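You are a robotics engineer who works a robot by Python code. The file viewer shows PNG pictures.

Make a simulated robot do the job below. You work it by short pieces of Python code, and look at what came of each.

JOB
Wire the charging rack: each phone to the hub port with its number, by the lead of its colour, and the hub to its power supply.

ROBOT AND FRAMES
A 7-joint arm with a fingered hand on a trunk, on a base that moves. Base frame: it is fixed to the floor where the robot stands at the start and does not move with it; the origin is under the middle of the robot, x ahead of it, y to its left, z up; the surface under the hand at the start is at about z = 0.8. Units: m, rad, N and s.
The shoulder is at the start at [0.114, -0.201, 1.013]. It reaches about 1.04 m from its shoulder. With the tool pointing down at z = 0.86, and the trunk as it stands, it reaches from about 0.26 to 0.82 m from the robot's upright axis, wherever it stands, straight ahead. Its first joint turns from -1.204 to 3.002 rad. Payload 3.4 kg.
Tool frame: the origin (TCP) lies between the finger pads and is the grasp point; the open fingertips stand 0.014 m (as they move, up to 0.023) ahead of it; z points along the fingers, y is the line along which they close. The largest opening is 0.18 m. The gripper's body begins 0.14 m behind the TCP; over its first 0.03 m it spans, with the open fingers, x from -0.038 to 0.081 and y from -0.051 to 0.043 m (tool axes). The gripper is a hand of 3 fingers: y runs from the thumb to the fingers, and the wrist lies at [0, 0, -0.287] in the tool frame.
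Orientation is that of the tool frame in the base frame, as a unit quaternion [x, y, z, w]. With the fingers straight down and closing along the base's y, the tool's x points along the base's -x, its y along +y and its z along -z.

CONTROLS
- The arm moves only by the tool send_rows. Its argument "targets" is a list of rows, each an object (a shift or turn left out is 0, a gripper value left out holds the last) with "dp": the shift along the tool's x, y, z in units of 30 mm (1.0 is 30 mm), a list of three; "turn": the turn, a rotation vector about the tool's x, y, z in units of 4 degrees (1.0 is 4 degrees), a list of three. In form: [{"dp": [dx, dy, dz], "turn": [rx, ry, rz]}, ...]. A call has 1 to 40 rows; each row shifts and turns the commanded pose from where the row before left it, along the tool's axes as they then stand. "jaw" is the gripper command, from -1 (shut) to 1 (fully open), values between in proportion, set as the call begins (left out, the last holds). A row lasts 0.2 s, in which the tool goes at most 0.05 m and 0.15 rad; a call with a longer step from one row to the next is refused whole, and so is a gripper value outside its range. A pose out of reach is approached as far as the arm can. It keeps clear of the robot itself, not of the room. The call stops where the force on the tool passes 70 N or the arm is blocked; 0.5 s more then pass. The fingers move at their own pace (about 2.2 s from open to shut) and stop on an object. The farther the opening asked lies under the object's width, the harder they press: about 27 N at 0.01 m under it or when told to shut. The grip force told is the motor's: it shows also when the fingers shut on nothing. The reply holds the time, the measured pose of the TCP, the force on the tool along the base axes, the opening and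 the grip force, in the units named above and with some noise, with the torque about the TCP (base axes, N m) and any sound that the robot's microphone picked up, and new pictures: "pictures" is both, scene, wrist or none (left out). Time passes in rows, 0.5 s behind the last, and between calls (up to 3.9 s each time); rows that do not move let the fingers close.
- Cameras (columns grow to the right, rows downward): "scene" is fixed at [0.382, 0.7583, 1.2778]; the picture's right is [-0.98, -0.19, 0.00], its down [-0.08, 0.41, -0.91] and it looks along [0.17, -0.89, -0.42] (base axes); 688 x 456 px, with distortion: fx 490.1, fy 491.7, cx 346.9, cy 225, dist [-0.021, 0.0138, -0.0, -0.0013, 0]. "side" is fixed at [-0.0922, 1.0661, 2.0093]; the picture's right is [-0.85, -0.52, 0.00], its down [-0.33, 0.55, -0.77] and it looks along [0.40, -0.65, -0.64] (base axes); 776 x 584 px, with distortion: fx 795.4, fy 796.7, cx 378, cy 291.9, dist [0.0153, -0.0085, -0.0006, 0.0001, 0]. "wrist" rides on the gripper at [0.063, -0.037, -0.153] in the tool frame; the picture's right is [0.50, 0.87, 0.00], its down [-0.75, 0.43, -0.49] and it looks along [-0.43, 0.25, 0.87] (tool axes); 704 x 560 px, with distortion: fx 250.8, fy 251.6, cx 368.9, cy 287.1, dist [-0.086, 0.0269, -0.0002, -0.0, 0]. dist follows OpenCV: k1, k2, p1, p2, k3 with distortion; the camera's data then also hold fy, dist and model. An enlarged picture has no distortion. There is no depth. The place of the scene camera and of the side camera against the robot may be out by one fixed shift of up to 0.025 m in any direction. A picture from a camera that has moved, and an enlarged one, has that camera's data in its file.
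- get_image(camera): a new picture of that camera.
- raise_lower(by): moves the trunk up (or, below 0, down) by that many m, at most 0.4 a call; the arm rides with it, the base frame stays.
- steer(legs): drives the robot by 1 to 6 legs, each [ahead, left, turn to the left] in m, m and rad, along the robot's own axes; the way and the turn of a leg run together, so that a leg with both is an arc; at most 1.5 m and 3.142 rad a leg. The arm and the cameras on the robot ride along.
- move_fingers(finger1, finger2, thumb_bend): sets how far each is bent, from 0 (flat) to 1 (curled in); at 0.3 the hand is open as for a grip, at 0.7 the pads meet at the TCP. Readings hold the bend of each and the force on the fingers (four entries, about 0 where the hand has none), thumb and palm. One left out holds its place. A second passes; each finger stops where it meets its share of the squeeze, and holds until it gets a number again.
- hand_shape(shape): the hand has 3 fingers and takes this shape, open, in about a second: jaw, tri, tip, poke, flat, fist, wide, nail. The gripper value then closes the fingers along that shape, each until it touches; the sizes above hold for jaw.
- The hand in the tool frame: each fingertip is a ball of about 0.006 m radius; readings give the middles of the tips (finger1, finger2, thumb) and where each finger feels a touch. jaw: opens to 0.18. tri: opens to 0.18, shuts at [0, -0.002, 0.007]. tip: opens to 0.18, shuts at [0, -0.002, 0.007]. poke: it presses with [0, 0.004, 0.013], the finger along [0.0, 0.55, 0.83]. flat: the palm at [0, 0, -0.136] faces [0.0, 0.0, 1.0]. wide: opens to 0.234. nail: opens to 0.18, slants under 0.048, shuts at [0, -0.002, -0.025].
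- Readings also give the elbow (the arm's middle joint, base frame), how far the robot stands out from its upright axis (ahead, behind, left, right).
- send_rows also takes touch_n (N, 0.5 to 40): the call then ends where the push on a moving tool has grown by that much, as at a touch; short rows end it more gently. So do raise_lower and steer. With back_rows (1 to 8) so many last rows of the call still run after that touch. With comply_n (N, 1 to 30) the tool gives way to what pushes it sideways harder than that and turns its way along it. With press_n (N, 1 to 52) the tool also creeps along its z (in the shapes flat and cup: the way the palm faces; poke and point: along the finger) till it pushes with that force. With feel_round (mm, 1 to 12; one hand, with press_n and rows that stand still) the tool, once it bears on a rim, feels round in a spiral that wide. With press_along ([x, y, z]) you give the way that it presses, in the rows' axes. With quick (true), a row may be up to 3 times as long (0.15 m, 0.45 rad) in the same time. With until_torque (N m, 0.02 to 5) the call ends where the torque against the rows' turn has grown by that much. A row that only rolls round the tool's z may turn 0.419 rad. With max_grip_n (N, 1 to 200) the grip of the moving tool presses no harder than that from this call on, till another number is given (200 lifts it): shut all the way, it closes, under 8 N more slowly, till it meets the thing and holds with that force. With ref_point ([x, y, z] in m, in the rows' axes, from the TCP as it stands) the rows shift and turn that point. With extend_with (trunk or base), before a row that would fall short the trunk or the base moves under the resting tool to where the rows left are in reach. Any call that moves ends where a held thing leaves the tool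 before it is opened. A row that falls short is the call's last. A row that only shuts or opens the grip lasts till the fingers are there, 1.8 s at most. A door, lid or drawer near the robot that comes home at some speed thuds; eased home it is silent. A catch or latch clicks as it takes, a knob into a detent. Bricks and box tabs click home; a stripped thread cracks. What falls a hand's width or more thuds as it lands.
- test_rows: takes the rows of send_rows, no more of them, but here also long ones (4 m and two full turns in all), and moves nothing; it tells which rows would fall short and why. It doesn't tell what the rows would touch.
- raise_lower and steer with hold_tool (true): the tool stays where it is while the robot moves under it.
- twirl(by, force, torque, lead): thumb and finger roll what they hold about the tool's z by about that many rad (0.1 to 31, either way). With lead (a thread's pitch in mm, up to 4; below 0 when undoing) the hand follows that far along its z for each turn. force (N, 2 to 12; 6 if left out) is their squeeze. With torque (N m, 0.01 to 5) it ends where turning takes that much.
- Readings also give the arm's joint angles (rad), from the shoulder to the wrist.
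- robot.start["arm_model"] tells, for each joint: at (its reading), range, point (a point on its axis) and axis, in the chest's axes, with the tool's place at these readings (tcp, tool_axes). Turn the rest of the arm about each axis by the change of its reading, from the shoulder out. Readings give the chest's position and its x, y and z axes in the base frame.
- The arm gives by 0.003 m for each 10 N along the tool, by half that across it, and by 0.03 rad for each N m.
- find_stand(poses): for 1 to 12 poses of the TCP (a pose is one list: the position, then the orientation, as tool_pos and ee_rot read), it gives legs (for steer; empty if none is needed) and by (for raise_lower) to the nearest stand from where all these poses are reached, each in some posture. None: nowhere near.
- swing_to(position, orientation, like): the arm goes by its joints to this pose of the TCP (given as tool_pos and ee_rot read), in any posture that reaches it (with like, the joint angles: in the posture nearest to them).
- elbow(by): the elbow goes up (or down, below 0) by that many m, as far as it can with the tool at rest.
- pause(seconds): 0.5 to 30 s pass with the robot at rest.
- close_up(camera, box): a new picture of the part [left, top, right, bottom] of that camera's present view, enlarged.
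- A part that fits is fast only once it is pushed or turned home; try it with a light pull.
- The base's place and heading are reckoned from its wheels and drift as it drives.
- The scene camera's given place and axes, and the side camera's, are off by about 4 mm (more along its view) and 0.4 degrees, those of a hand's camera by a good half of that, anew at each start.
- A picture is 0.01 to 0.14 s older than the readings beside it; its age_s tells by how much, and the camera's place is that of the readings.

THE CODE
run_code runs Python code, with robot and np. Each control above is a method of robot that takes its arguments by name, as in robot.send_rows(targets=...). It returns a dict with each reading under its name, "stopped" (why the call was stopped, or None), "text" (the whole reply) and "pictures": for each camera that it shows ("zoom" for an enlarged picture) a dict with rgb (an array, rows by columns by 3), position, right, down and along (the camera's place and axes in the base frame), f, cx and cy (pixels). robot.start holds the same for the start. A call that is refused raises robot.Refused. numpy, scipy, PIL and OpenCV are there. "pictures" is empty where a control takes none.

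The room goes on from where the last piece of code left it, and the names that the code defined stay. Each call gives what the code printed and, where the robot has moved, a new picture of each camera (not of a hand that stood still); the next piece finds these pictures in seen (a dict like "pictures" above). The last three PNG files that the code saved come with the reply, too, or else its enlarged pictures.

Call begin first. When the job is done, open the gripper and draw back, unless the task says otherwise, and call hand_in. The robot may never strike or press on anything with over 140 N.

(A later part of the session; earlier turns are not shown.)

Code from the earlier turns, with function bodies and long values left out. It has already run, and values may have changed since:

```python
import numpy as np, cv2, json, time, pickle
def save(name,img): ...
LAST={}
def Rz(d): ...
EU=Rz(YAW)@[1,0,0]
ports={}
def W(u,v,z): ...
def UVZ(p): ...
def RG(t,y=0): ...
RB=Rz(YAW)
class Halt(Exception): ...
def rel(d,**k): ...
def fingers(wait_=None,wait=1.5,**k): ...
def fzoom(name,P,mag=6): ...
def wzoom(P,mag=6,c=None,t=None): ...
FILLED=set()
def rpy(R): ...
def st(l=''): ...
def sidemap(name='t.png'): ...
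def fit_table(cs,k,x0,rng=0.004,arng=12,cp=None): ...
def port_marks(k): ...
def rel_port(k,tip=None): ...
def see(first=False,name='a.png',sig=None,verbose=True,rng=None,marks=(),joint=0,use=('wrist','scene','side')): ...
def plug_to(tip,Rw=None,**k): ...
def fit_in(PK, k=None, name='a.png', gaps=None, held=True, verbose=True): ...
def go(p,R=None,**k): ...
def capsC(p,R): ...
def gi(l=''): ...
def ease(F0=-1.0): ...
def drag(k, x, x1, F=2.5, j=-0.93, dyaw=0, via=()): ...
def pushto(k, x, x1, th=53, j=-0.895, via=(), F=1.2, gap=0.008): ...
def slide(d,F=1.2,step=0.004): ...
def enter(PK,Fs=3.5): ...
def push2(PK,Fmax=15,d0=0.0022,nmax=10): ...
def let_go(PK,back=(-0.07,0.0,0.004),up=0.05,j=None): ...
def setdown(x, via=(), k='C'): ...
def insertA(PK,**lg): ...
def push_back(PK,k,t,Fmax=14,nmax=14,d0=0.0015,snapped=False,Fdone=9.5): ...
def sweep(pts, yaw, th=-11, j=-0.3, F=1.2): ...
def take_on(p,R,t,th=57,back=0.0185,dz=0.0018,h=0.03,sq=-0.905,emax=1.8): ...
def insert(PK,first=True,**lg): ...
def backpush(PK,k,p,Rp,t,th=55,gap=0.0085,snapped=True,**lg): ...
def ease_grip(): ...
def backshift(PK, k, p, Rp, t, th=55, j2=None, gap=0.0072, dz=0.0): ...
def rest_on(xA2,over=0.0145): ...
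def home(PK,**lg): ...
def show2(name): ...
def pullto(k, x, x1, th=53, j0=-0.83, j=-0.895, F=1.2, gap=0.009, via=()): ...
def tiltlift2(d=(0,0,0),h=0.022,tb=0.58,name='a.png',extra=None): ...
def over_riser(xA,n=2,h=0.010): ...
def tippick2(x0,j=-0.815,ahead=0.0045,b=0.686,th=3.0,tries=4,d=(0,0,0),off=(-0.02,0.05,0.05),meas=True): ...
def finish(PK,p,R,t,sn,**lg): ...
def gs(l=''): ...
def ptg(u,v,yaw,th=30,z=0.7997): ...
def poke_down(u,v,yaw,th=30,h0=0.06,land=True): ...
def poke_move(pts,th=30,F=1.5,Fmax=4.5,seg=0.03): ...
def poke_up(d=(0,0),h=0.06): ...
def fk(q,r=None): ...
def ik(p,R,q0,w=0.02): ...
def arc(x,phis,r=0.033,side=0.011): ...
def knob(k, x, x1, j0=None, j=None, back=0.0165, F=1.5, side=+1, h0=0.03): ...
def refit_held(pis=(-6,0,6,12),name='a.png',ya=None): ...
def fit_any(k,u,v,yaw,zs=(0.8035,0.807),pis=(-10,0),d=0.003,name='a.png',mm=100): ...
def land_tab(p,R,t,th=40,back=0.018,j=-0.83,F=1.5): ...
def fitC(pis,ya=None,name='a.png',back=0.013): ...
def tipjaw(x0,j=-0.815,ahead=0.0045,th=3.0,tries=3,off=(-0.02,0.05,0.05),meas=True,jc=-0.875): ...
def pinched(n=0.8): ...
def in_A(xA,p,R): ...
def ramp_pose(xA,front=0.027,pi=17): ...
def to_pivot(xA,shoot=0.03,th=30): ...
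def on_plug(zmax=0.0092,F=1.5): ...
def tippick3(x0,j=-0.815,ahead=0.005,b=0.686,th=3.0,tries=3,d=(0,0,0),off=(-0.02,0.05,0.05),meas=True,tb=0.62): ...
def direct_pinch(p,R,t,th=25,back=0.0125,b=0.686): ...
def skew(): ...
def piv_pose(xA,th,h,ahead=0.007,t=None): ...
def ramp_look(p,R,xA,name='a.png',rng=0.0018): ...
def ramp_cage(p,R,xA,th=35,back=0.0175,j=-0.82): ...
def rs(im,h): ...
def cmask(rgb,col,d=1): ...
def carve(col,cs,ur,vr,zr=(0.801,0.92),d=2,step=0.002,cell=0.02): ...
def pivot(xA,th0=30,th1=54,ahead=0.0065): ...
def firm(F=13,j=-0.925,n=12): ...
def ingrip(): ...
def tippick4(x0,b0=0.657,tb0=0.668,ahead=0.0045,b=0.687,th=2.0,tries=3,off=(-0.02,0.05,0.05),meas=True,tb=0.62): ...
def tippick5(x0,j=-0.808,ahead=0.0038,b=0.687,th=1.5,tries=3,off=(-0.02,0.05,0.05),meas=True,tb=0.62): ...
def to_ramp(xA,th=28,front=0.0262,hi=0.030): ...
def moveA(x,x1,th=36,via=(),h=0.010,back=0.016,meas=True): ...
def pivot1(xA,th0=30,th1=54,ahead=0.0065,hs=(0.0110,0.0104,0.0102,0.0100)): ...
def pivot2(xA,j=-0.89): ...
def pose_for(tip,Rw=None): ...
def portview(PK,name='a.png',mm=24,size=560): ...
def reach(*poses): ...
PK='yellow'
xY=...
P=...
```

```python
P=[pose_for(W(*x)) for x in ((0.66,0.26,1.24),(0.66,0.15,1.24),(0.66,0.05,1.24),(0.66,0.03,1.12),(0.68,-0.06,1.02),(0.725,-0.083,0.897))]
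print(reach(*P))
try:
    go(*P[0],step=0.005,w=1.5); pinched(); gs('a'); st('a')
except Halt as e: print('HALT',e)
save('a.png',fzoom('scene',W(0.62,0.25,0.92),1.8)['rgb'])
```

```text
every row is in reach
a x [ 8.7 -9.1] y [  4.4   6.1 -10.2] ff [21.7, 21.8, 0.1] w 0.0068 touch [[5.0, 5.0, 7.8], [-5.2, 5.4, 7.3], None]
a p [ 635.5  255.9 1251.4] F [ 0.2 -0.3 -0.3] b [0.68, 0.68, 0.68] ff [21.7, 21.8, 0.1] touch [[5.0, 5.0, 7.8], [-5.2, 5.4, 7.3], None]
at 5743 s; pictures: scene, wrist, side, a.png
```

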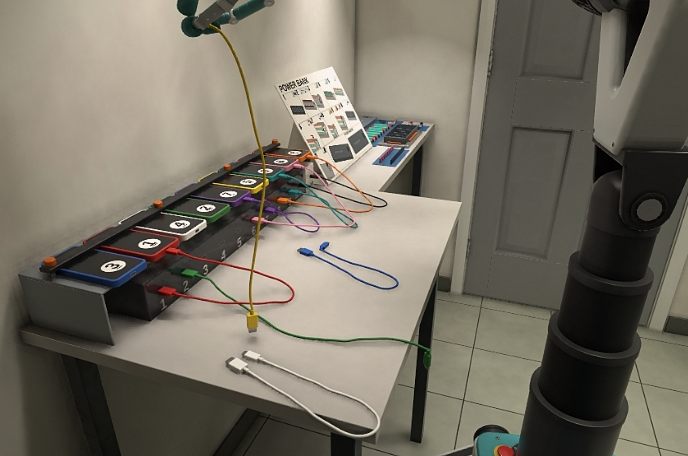

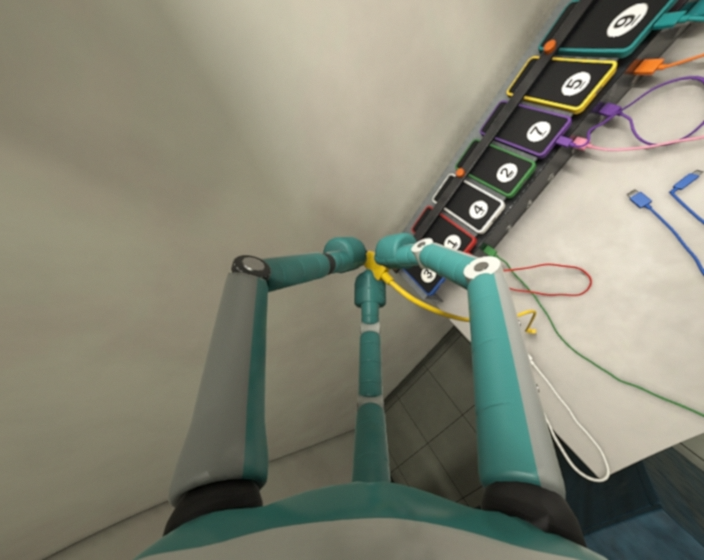

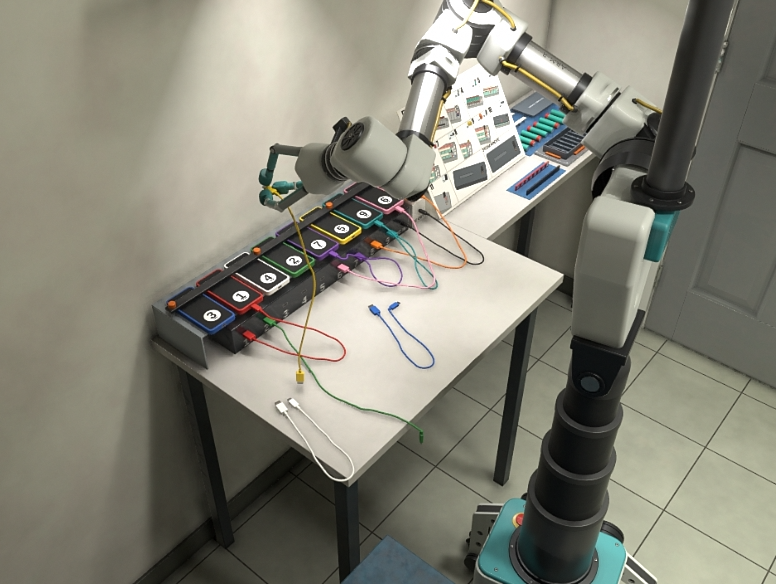

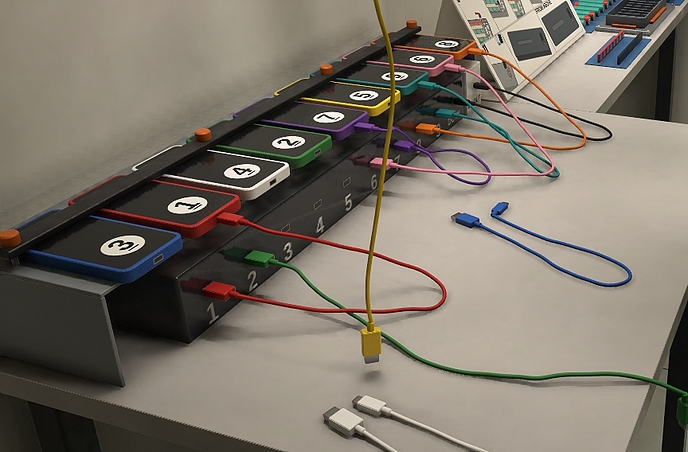

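```python
P=[pose_for(W(*x)) for x in ((0.66,0.25,1.285),(0.67,0.17,1.285),(0.70,0.10,1.275),(0.70,0.10,1.235),(0.68,0.04,1.17),(0.67,-0.04,1.06),(0.69,-0.083,0.95),(0.725,-0.083,0.897))]
print(reach(*P))
try:
    go(*P[0],step=0.006,w=0); go(*P[1],step=0.006,w=0); go(*P[2],step=0.005,w=0); go(*P[3],step=0.004,w=2); pinched(); gs('a'); st('a')
except Halt as e: print('HALT',e)
save('a.png',np.hstack([fzoom('scene',W(0.63,0.1,0.83),3)['rgb'],cv2.resize(fzoom('side',W(0.63,0.1,0.83),3.5)['rgb'],(606,456))[:452]]) if False else fzoom('scene',W(0.63,0.1,0.83),3)['rgb'])
```

```text
every row is in reach
a x [ 8.7 -9.1] y [  4.4   6.1 -10.2] ff [21.7, 21.8, 0.0] w 0.0068 touch [[5.9, 4.8, 6.5], [-5.5, 5.0, 6.5], None]
a p [ 675.4   97.2 1244.1] F [-0.1 -0.1 -0.2] b [0.68, 0.68, 0.68] ff [21.7, 21.8, 0.0] touch [[5.9, 4.8, 6.5], [-5.5, 5.0, 6.5], None]
at 5759 s; pictures: scene, wrist, side, a.png
```

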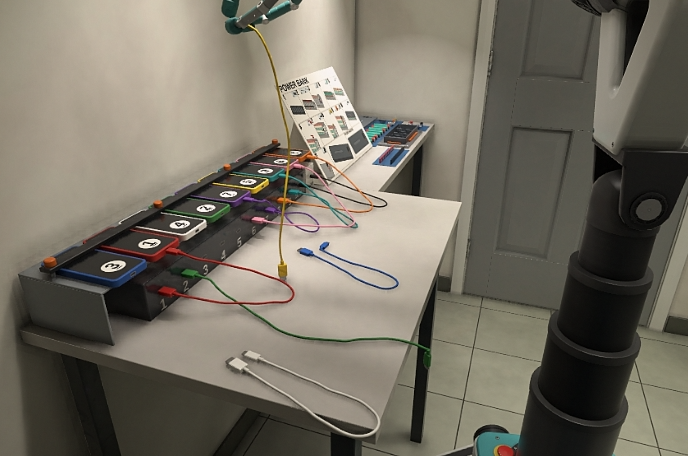

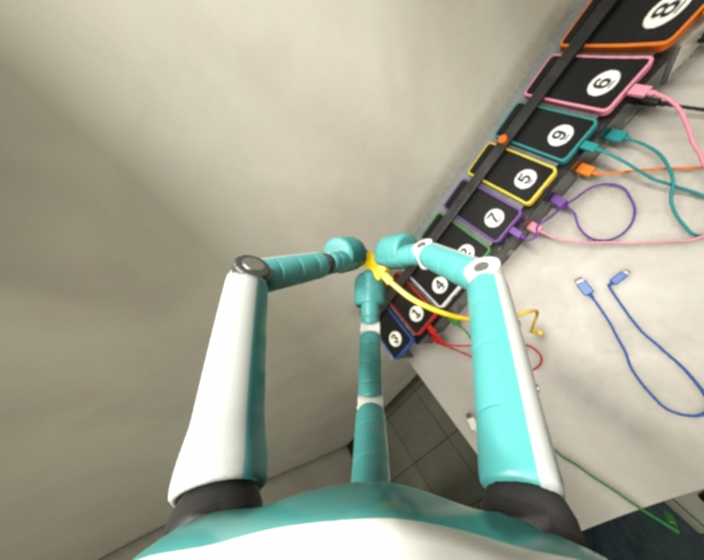

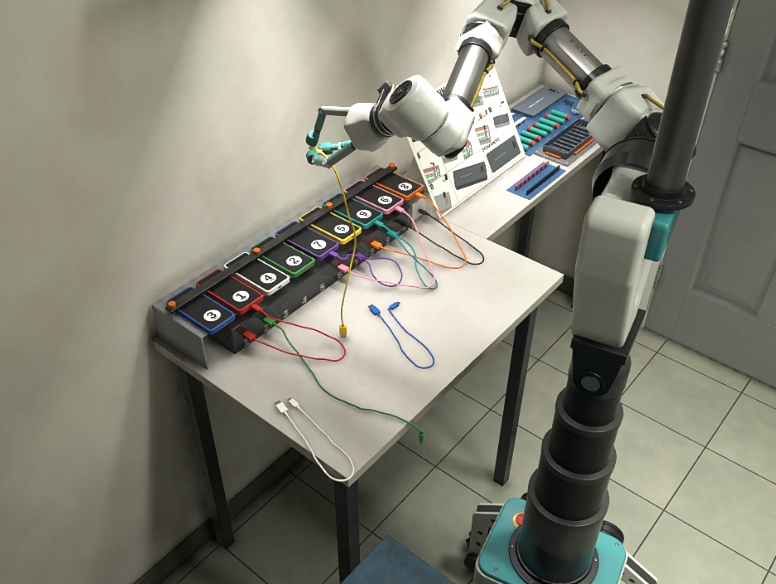

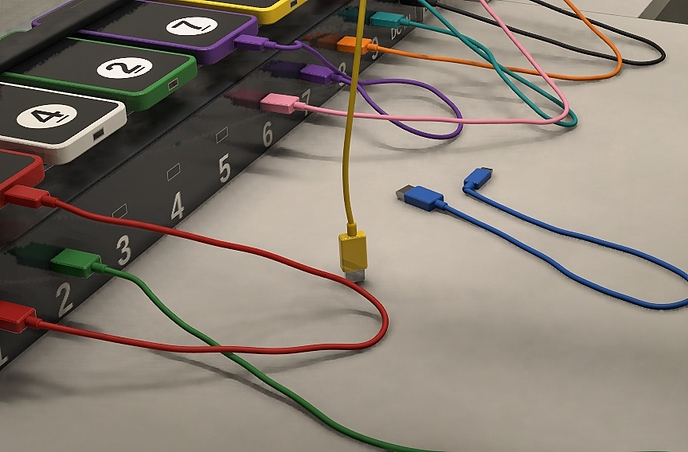

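```python
try:
    go(*P[4],step=0.005,w=0); go(*P[5],step=0.006,w=0); pinched(); go(*P[6],step=0.006,w=1); pinched(); gs('a'); st('a'); print(LAST['joint angles'],LAST['elbow'])
except Halt as e: print('HALT',e)
save('a.png',fzoom('scene',W(0.63,0.03,0.83),3)['rgb'])
```

```text
a x [ 8.7 -9.1] y [  4.4   6.1 -10.2] ff [21.6, 21.6, 0.1] w 0.0069 touch [[6.2, 4.8, 7.0], [-5.7, 4.6, 6.9], None]
a p [664.2 -81.5 957.6] F [-0.  -0.2 -0.3] b [0.68, 0.68, 0.68] ff [21.6, 21.6, 0.1] touch [[6.2, 4.8, 7.0], [-5.7, 4.6, 6.9], None]
[1.07, 0.991, -1.847, 2.309, -0.086, -1.532, -1.309] [0.3354, -0.476, 1.1929]
at 5773 s; pictures: scene, wrist, side, a.png
```

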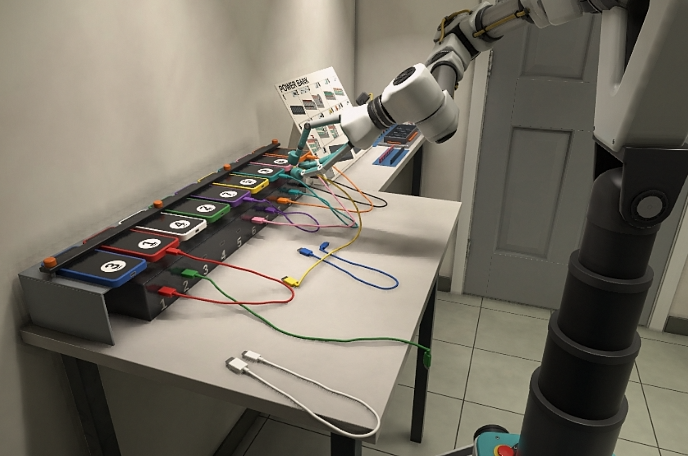

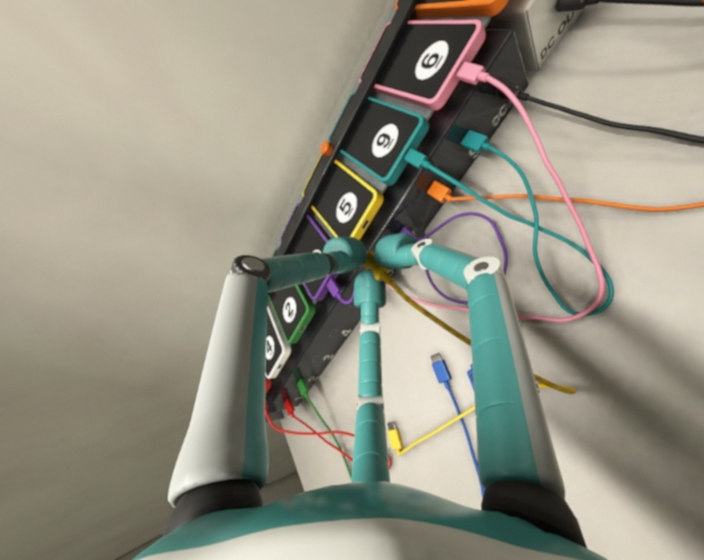

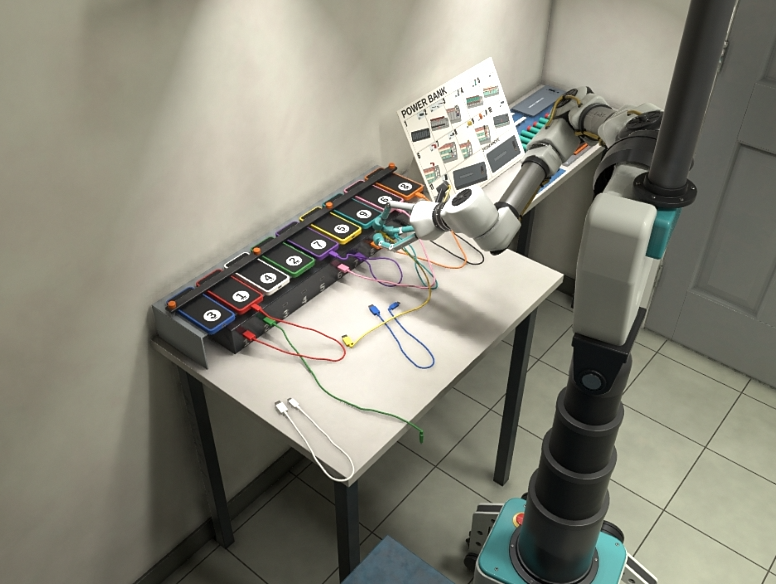

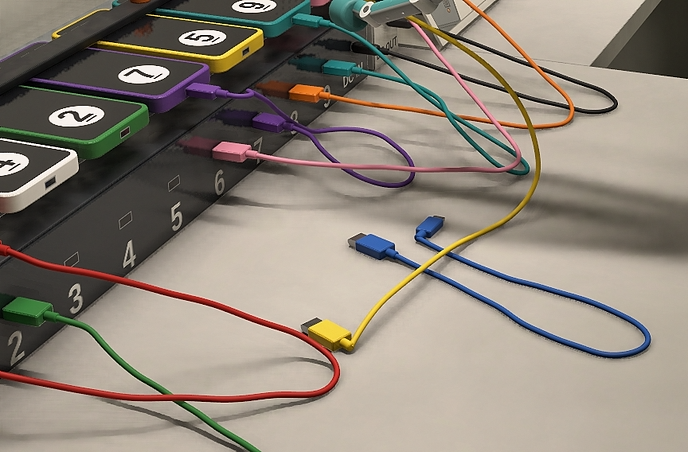

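```python
try:
    plug_to(ports[PK]-0.035*EU,step=0.006); gs('b'); pinched()
    p,R,tip=see(True,marks=[port_marks(PK)],sig=(2,2,2,4,6,5),rng=0.003); ingrip()
    p,R,t=enter(PK,Fs=3.0); ingrip(); gs('in'); print(np.round(rel_port(PK,p),2),rpy(R))
except Halt as e: print('HALT',e)
```

```text
b x [ 8.7 -9.1] y [  4.4   6.1 -10.2] ff [21.6, 21.7, 0.1] w 0.0069 touch [[6.0, 5.4, 6.9], [-6.1, 4.6, 7.0], None]
  t [1.  0.2 1.3] 3 tip [722.29 -80.71 896.36] rpy [-2.2 -2.1 -0.3] slip [0.7 0.9 0.9] [0.52, 0.48, 0.47]
  grip [-14.9  -1.1   2.7] 52.9
  t [-0.1  0.4  1. ] 2 tip [745.08 -82.34 897.89] rpy [ 0.4 -1.7 -0.5] slip [-0.4  0.5  1.6] [0.53, 0.53, 0.54]
  approach [-4.18 -0.93 -0.23] tries 3
  t [0.6 1.2 1.7] 2 tip [754.43 -83.28 897.53] rpy [ 0.4 -0.2  0.1] slip [-0.5 -0.4 -0.3] [0.57, 0.52, 0.55]
  before [-3.97 -0.48  0.23]
  creep [(-4.4, 1.4, 0.7, -0.4), (-2.0, 2.3, 1.7, -0.2), (-0.6, 0.5, -0.9, -0.8), (-1.2, -0.3, -0.8, -1.3), (0.7, -1.0, 0.4, -3.5)]
  crept p [735.8 -86.1 907.2] F [-3.5  1.   0.1] b [0.68, 0.68, 0.68] ff [21.8, 22.3, 0.0] touch [[5.6, 4.8, 7.2], [-5.5, 5.4, 6.9], None]
  in yellow front [-6.19 -1.06 -0.5 ] rpy [-0.6 -0.4  1.6] [0.56, 0.49, 0.55] t [1.3 0.6 0.7]
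  grip [-13.   -1.5   1.8] 50.8
in x [ 8.7 -8.6] y [  4.4   6.1 -10.2] ff [21.8, 22.3, 0.0] w 0.007 touch [[5.6, 4.8, 7.2], [-5.5, 5.4, 6.9], None]
[-6.19 -1.06 -0.5 ] [-0.6 -0.4  1.6]
at 5788 s; pictures: scene, wrist, side, a.png
```

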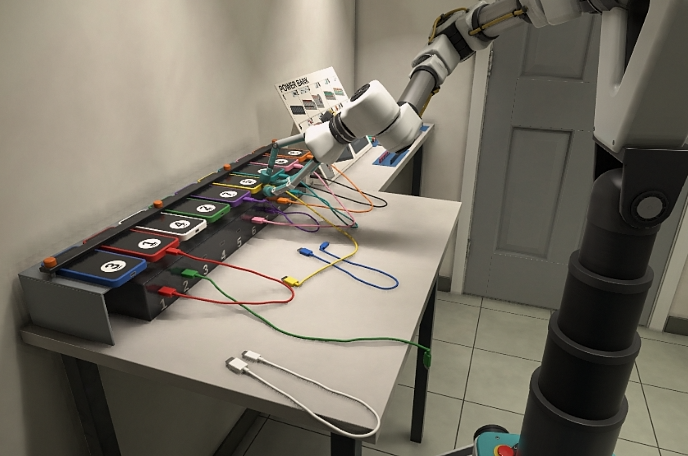

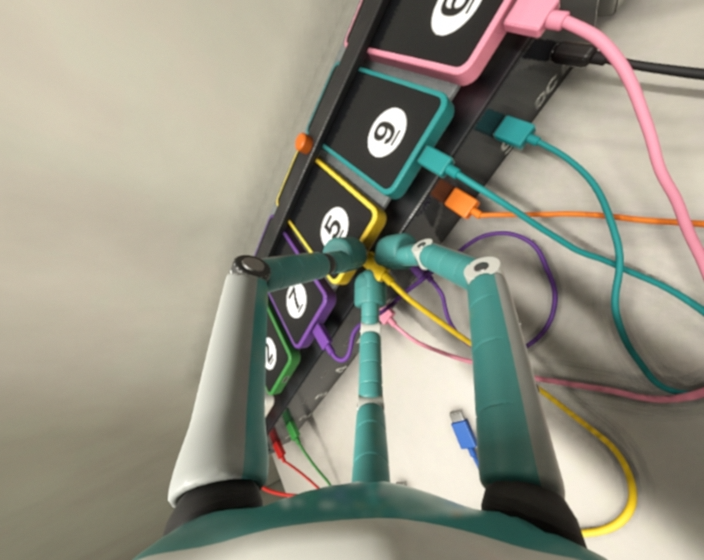

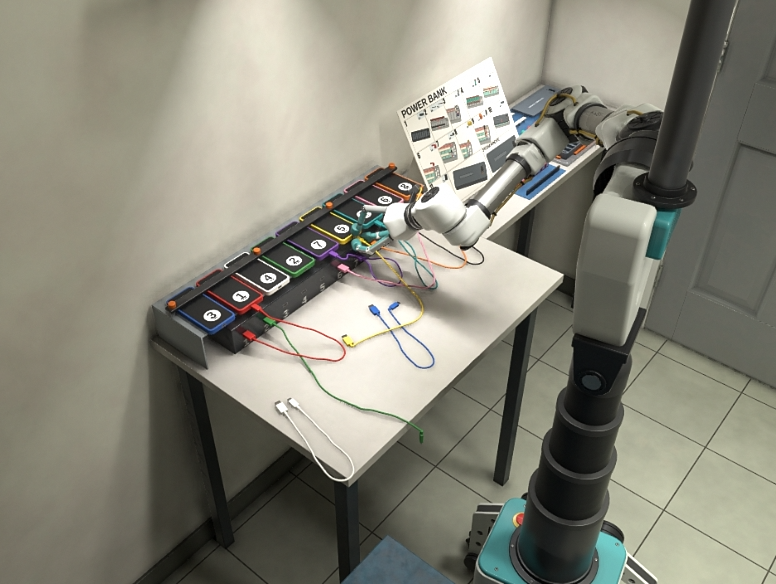

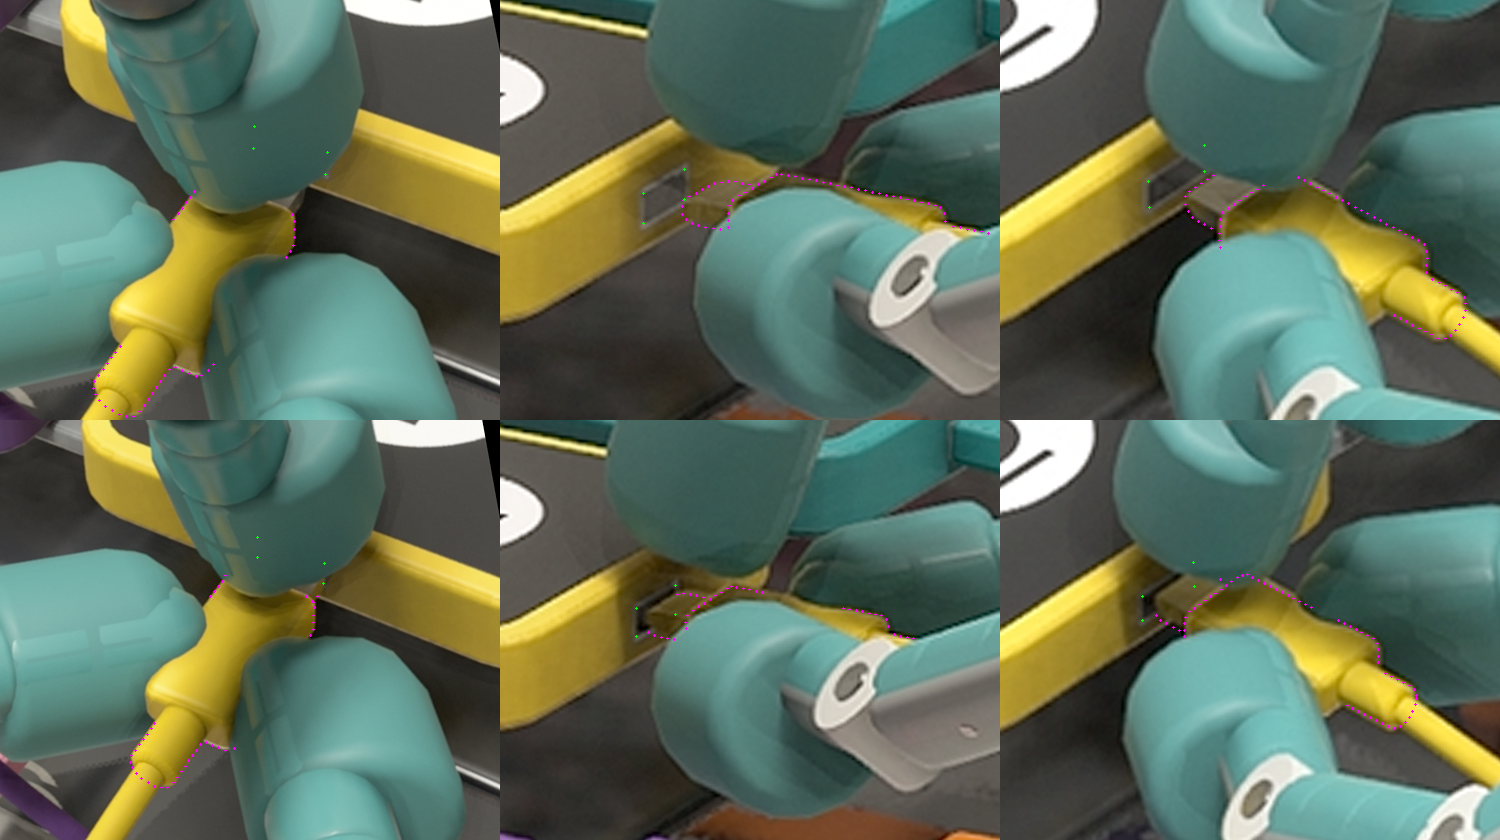

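```python
src='''
def nudge(PK,p,R,n=3):
    for i in range(n):
        e=rel_port(PK,p); a=rpy(R)
        if e[0]>-5.75 and max(abs(a[1]),abs(a[2]))<5: return p,R,True
        F=UVZ(LAST['mean force']); 
        rel(W(0.0006 if F[0]>-3 else 0,np.clip(-e[1]*1.0+F[1]*0.4,-1.5,1.5)/1000,np.clip(-e[2]*1.0+F[2]*0.4,-1.2,1.2)/1000),lrn=False); st('  nudged')
        p,R,t,img=fit_in(PK)
    e=rel_port(PK,p); a=rpy(R)
    return p,R,bool(e[0]>-5.75 and max(abs(a[1]),abs(a[2]))<5)
'''
open('/workdir/lib73.py','w').write(src); exec(src)
p,R,ok=nudge(PK,p,R); print(ok)
```

```text
nudged p [735.4 -84.6 907.1] F [-2.2 -0.2 -0.1] b [0.68, 0.68, 0.68] ff [22.0, 21.4, 0.0] touch [[5.6, 5.0, 6.7], [-6.1, 5.3, 6.7], None]
  in yellow front [-6.16 -0.76 -0.48] rpy [-0.6 -0.4 -0.3] [0.59, 0.45, 0.55] t [0.6 1.2 0. ]
  nudged p [736.1 -84.6 908.4] F [-2.8 -1.2 -0.3] b [0.68, 0.68, 0.68] ff [22.7, 21.6, 0.0] touch [[6.0, 5.7, 7.0], [-6.3, 4.9, 7.5], None]
  in yellow front [-5.52  0.06 -0.01] rpy [ 0.8  3.6 -2.5] [0.54, 0.55, 0.53] t [-0.3  0.6  1.9]
True
at 5790 s; pictures: scene, wrist, side, a.png
```

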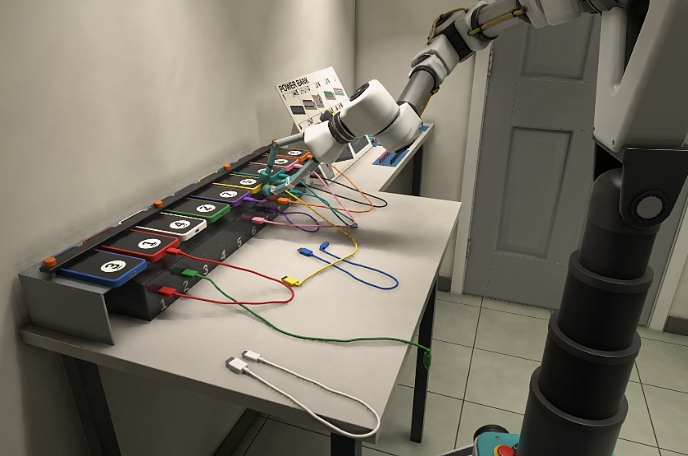

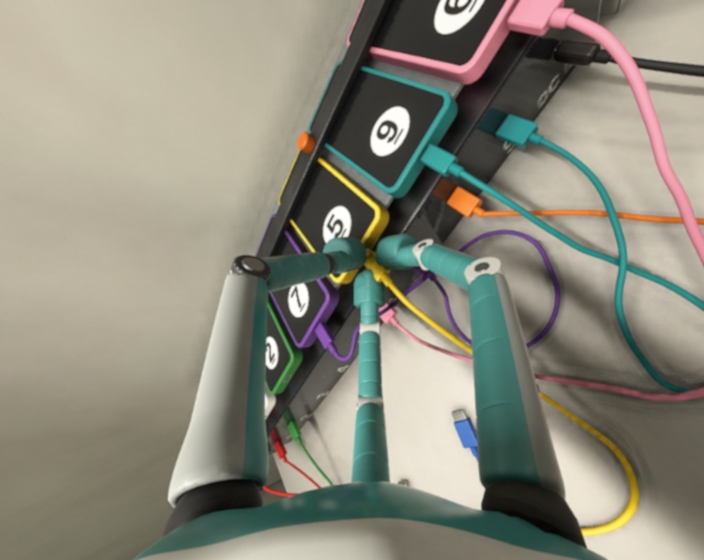

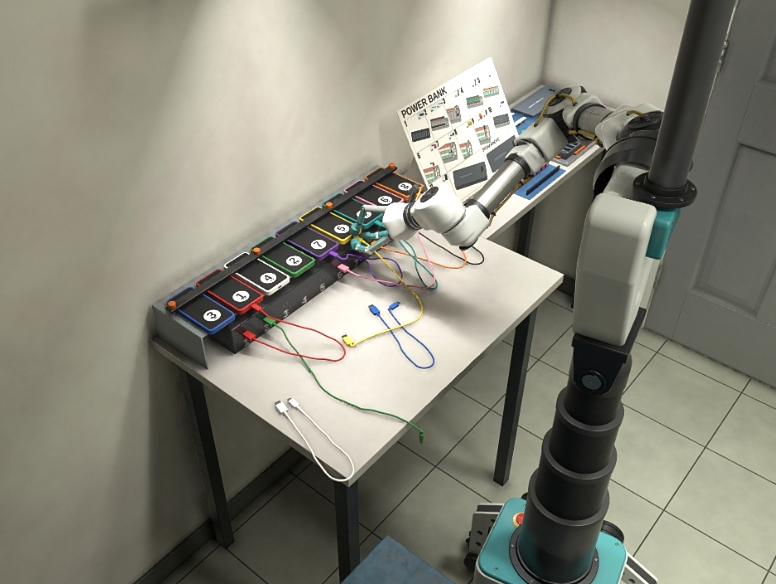

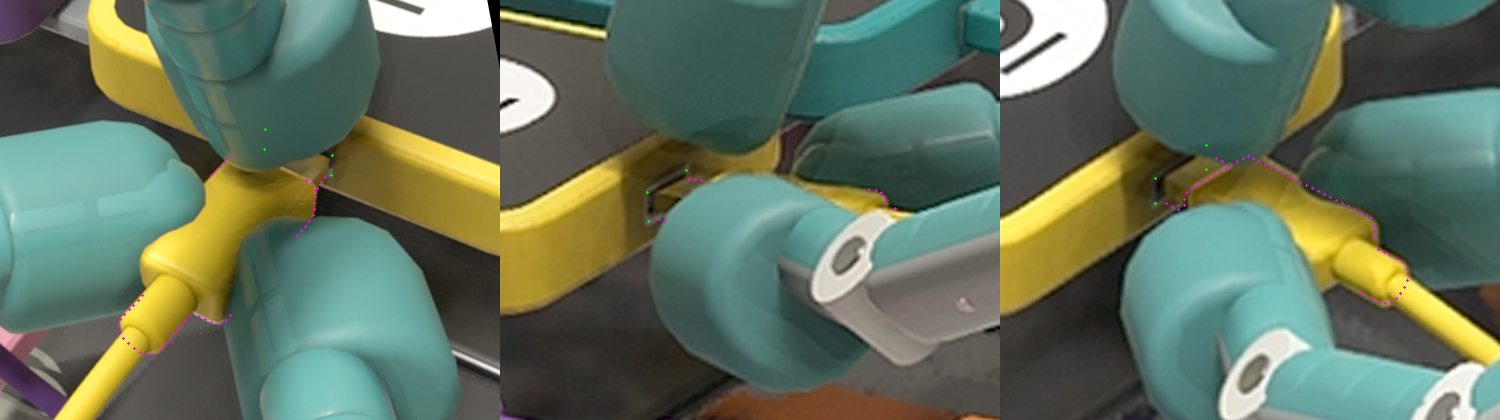

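```python
try:
    rel(W(0,-0.0004,-0.0005),lrn=False,w=0)
    sn=push2(PK,Fmax=14); p,R,t,img=fit_in(PK); ingrip(); gs('in')
except Halt as e: print('HALT',e)
```

```text
!! heard: snap
  push [(-5.7, -4.9, 0.0), (-3.3, -8.1, 0.1), (-3.3, -9.8, 0.0), (1.9, -8.5, 0.2), (2.3, -10.4, 0.4)] SNAP
  end p [744.1 -83.6 908.1] F [-10.8  -0.5   0.8] b [0.68, 0.68, 0.68] ff [22.3, 21.8, 0.1] touch [[6.1, 4.8, 7.1], [-5.5, 5.4, 6.6], None]
  in yellow front [ 0.13  0.6  -0.01] rpy [ 0.5  0.1 -0.5] [0.53, 0.72, 0.62] t [0.7 2.6 0.5]
  grip [-11.6   0.9   1.9] 50.8
in x [ 9.7 -8.9] y [  5.2   5.5 -10.2] ff [22.3, 21.8, 0.1] w 0.0071 touch [[6.1, 4.8, 7.1], [-5.5, 5.4, 6.6], None]
at 5794 s; pictures: scene, wrist, side, a.png
```

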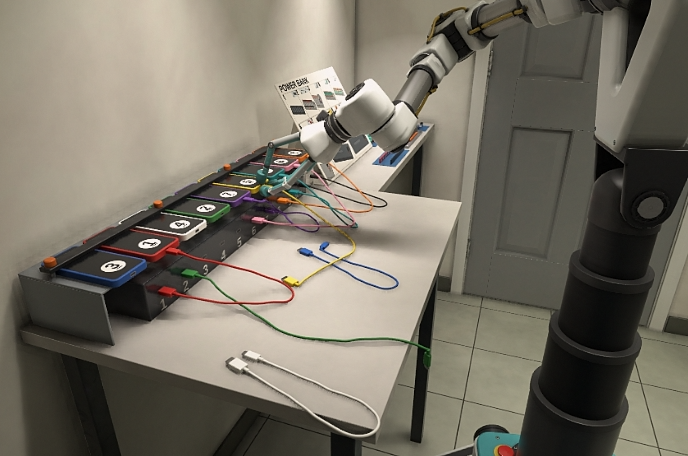

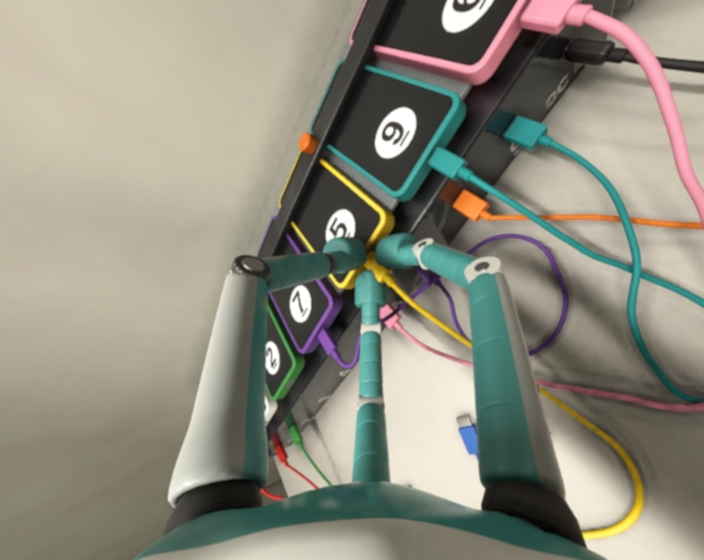

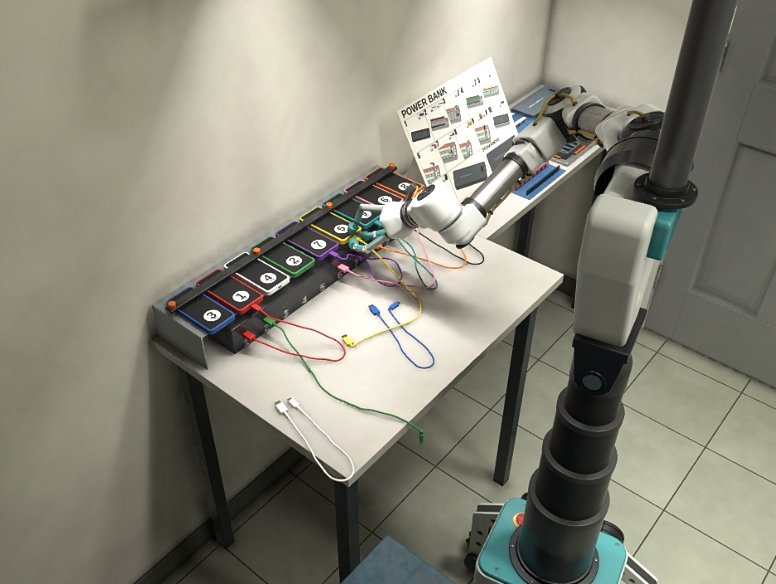

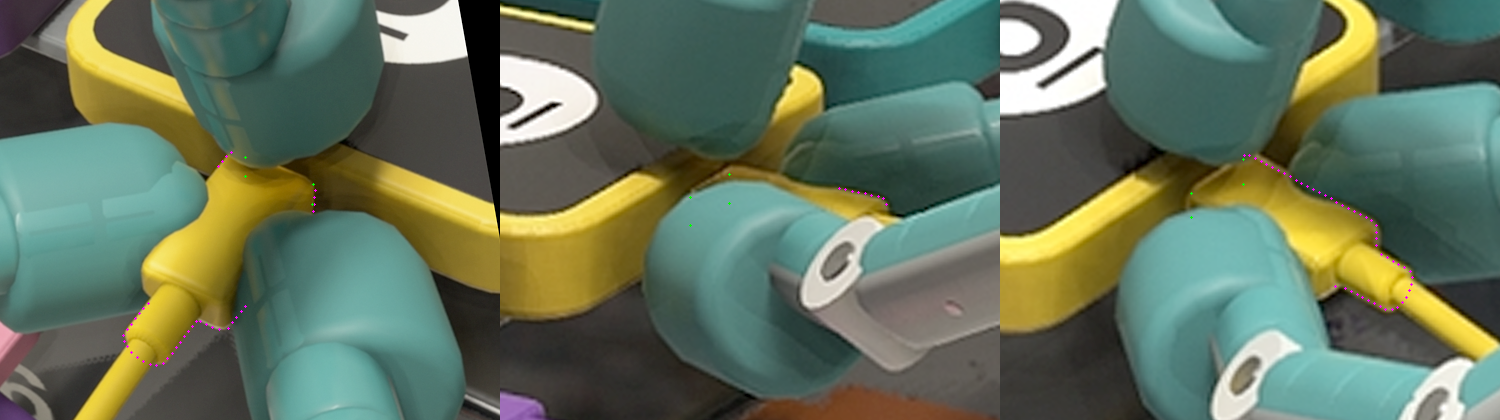

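```python
try:
    p,R,t=let_go(PK,back=(-0.05,0.01,0.02),up=0.03,j=-0.78); print(FILLED)
except Halt as e: print('HALT',e)
```

```text
open p [742.7 -83.  907.5] F [ 0.3 -0.3  0.1] b [0.66, 0.66, 0.66] ff [0.2, 0.0, 0.1] touch []
  in yellow front [ 0.3  -0.25 -0.27] rpy [-0.4 -2.3 -0.2] [0.68, 0.69, 0.72] t [-0.4  1.   0.6]
  SEATED yellow
{'H1', 'H8', 'H6', 'H2', 'teal', 'DCOUT', 'orange', 'H9', 'pink', 'H7', 'red', 'purple', 'DCIN', 'yellow'}
at 5809 s; pictures: scene, wrist, side, a.png
```

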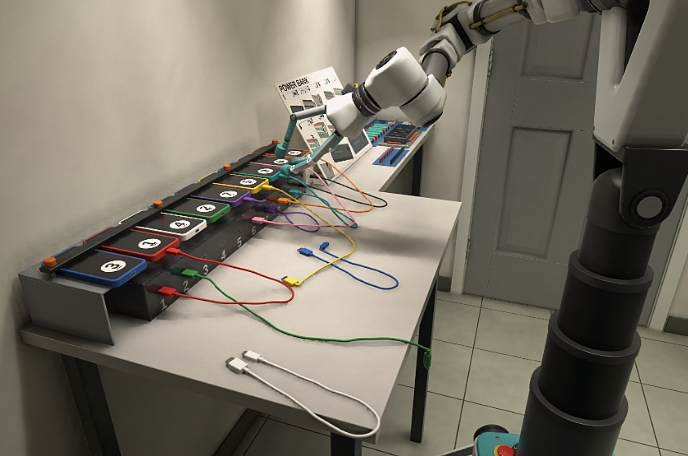

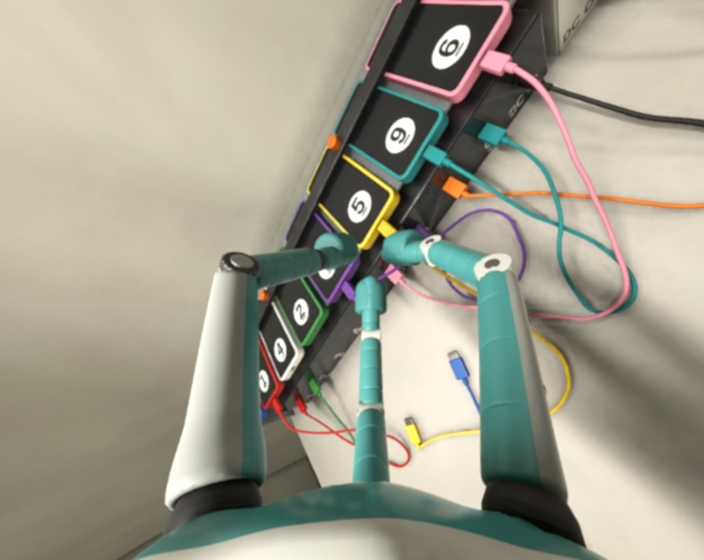

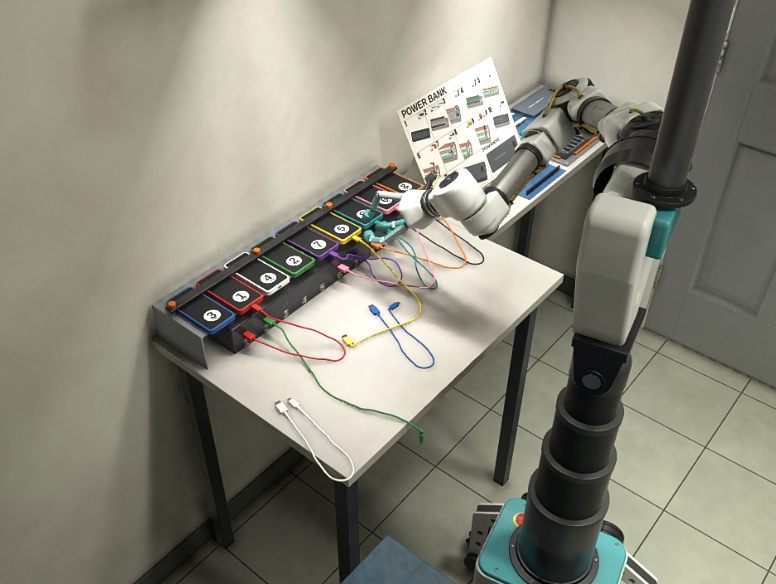

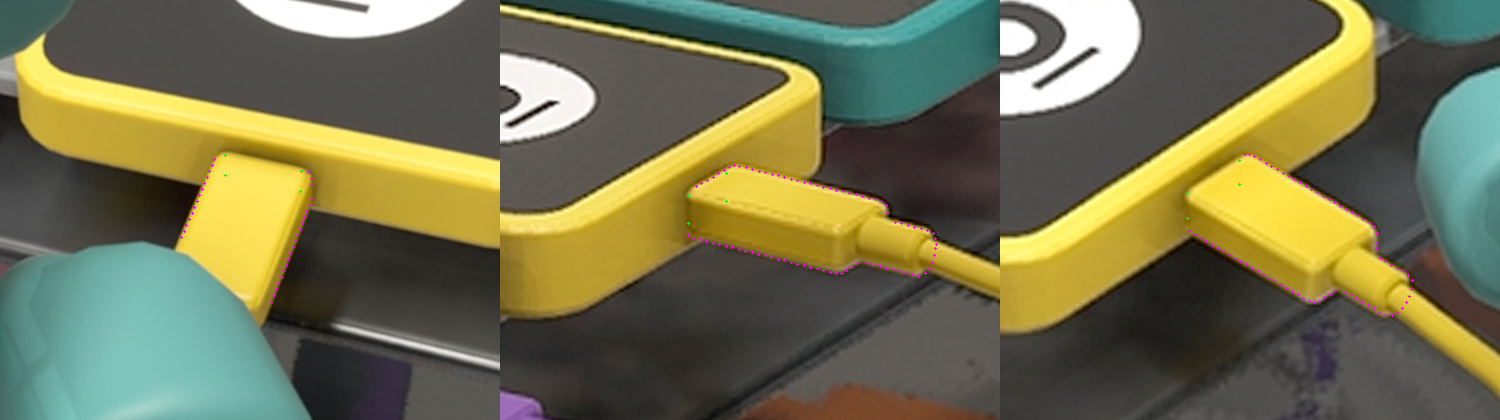

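```python
try:
    go(W(0.64,0.02,0.97),RG(40,-5),step=0.015,w=0)
    go(W(0.60,0.16,0.93),RG(25,-15),step=0.015)
    g=W(0.61,0.125,0.803); cs=[wzoom(g,4),fzoom('scene',g),fzoom('side',g)]
    xY,s=fit_table(cs,'A',[0.615,0.125,-20],0.015,30); print(xY,s)
    sidemap('t.png')
except Halt as e: print('HALT',e)
```

```text
[  0.6107   0.1136 -20.813 ] 0.6194211046965495
at 5814 s; pictures: scene, wrist, side, t.png
```

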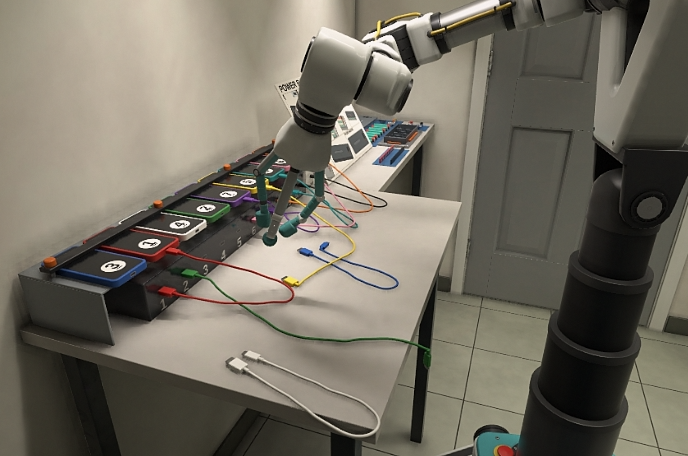

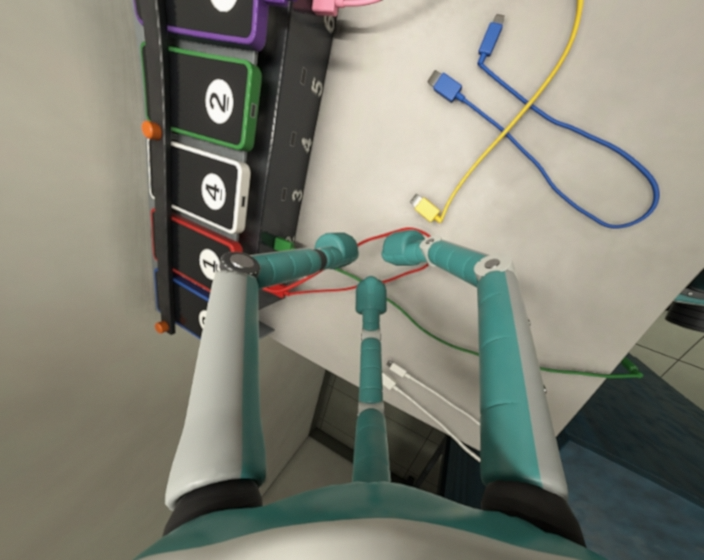

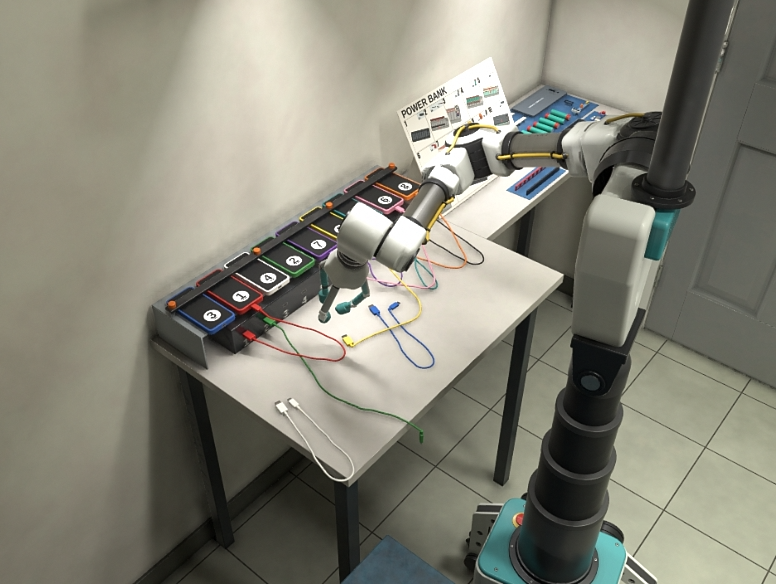

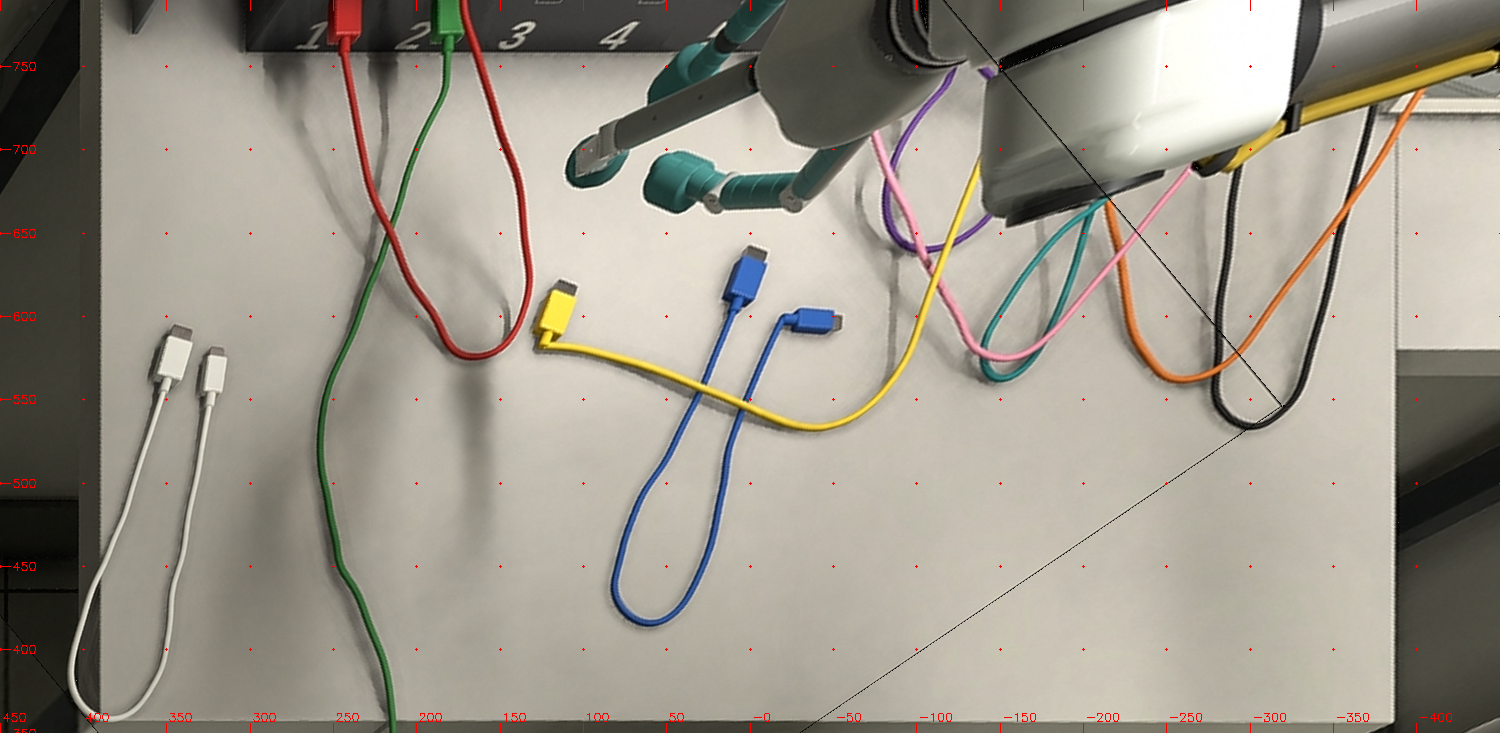

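```python
def gp(u,v,yaw,th,z=0.818,back=0.016):
    d=RB@Rz(yaw)[:,0]; return W(u,v,z)-back*d,RG(th,yaw)
for c in ((0.52,-0.08,30),(0.52,-0.08,55),(0.54,-0.07,45),(0.51,-0.13,50),(0.53,-0.08,0)):
    print(c,reach(gp(0.611,0.114,-20,42),gp(0.60,0.08,0,42,0.90),gp(0.56,-0.03,c[2]*0.7,42,0.88),gp(*c,42)))
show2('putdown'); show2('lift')
```

```text
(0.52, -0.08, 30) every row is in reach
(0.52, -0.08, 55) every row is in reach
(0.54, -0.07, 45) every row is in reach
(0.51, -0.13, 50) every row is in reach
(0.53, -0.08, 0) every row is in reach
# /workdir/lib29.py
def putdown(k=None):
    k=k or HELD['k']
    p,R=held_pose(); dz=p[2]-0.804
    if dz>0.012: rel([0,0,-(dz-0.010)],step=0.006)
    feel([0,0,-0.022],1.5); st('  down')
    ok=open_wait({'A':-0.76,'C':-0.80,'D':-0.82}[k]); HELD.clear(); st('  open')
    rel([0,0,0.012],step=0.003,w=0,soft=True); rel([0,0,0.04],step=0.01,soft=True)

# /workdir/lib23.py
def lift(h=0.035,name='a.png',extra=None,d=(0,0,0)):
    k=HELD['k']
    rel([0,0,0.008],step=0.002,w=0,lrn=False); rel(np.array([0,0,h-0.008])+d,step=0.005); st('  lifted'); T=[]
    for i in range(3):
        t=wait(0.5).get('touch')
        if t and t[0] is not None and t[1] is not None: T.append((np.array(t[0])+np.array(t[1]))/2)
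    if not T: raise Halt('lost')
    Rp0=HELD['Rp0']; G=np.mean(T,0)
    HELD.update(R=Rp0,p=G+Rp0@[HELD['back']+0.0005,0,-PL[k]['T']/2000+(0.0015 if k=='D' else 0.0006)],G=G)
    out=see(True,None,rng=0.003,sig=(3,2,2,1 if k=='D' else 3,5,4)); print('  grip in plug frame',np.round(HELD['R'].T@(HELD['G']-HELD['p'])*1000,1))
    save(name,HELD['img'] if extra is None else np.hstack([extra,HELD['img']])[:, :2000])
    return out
at 5814 s; pictures: scene, wrist, side
```

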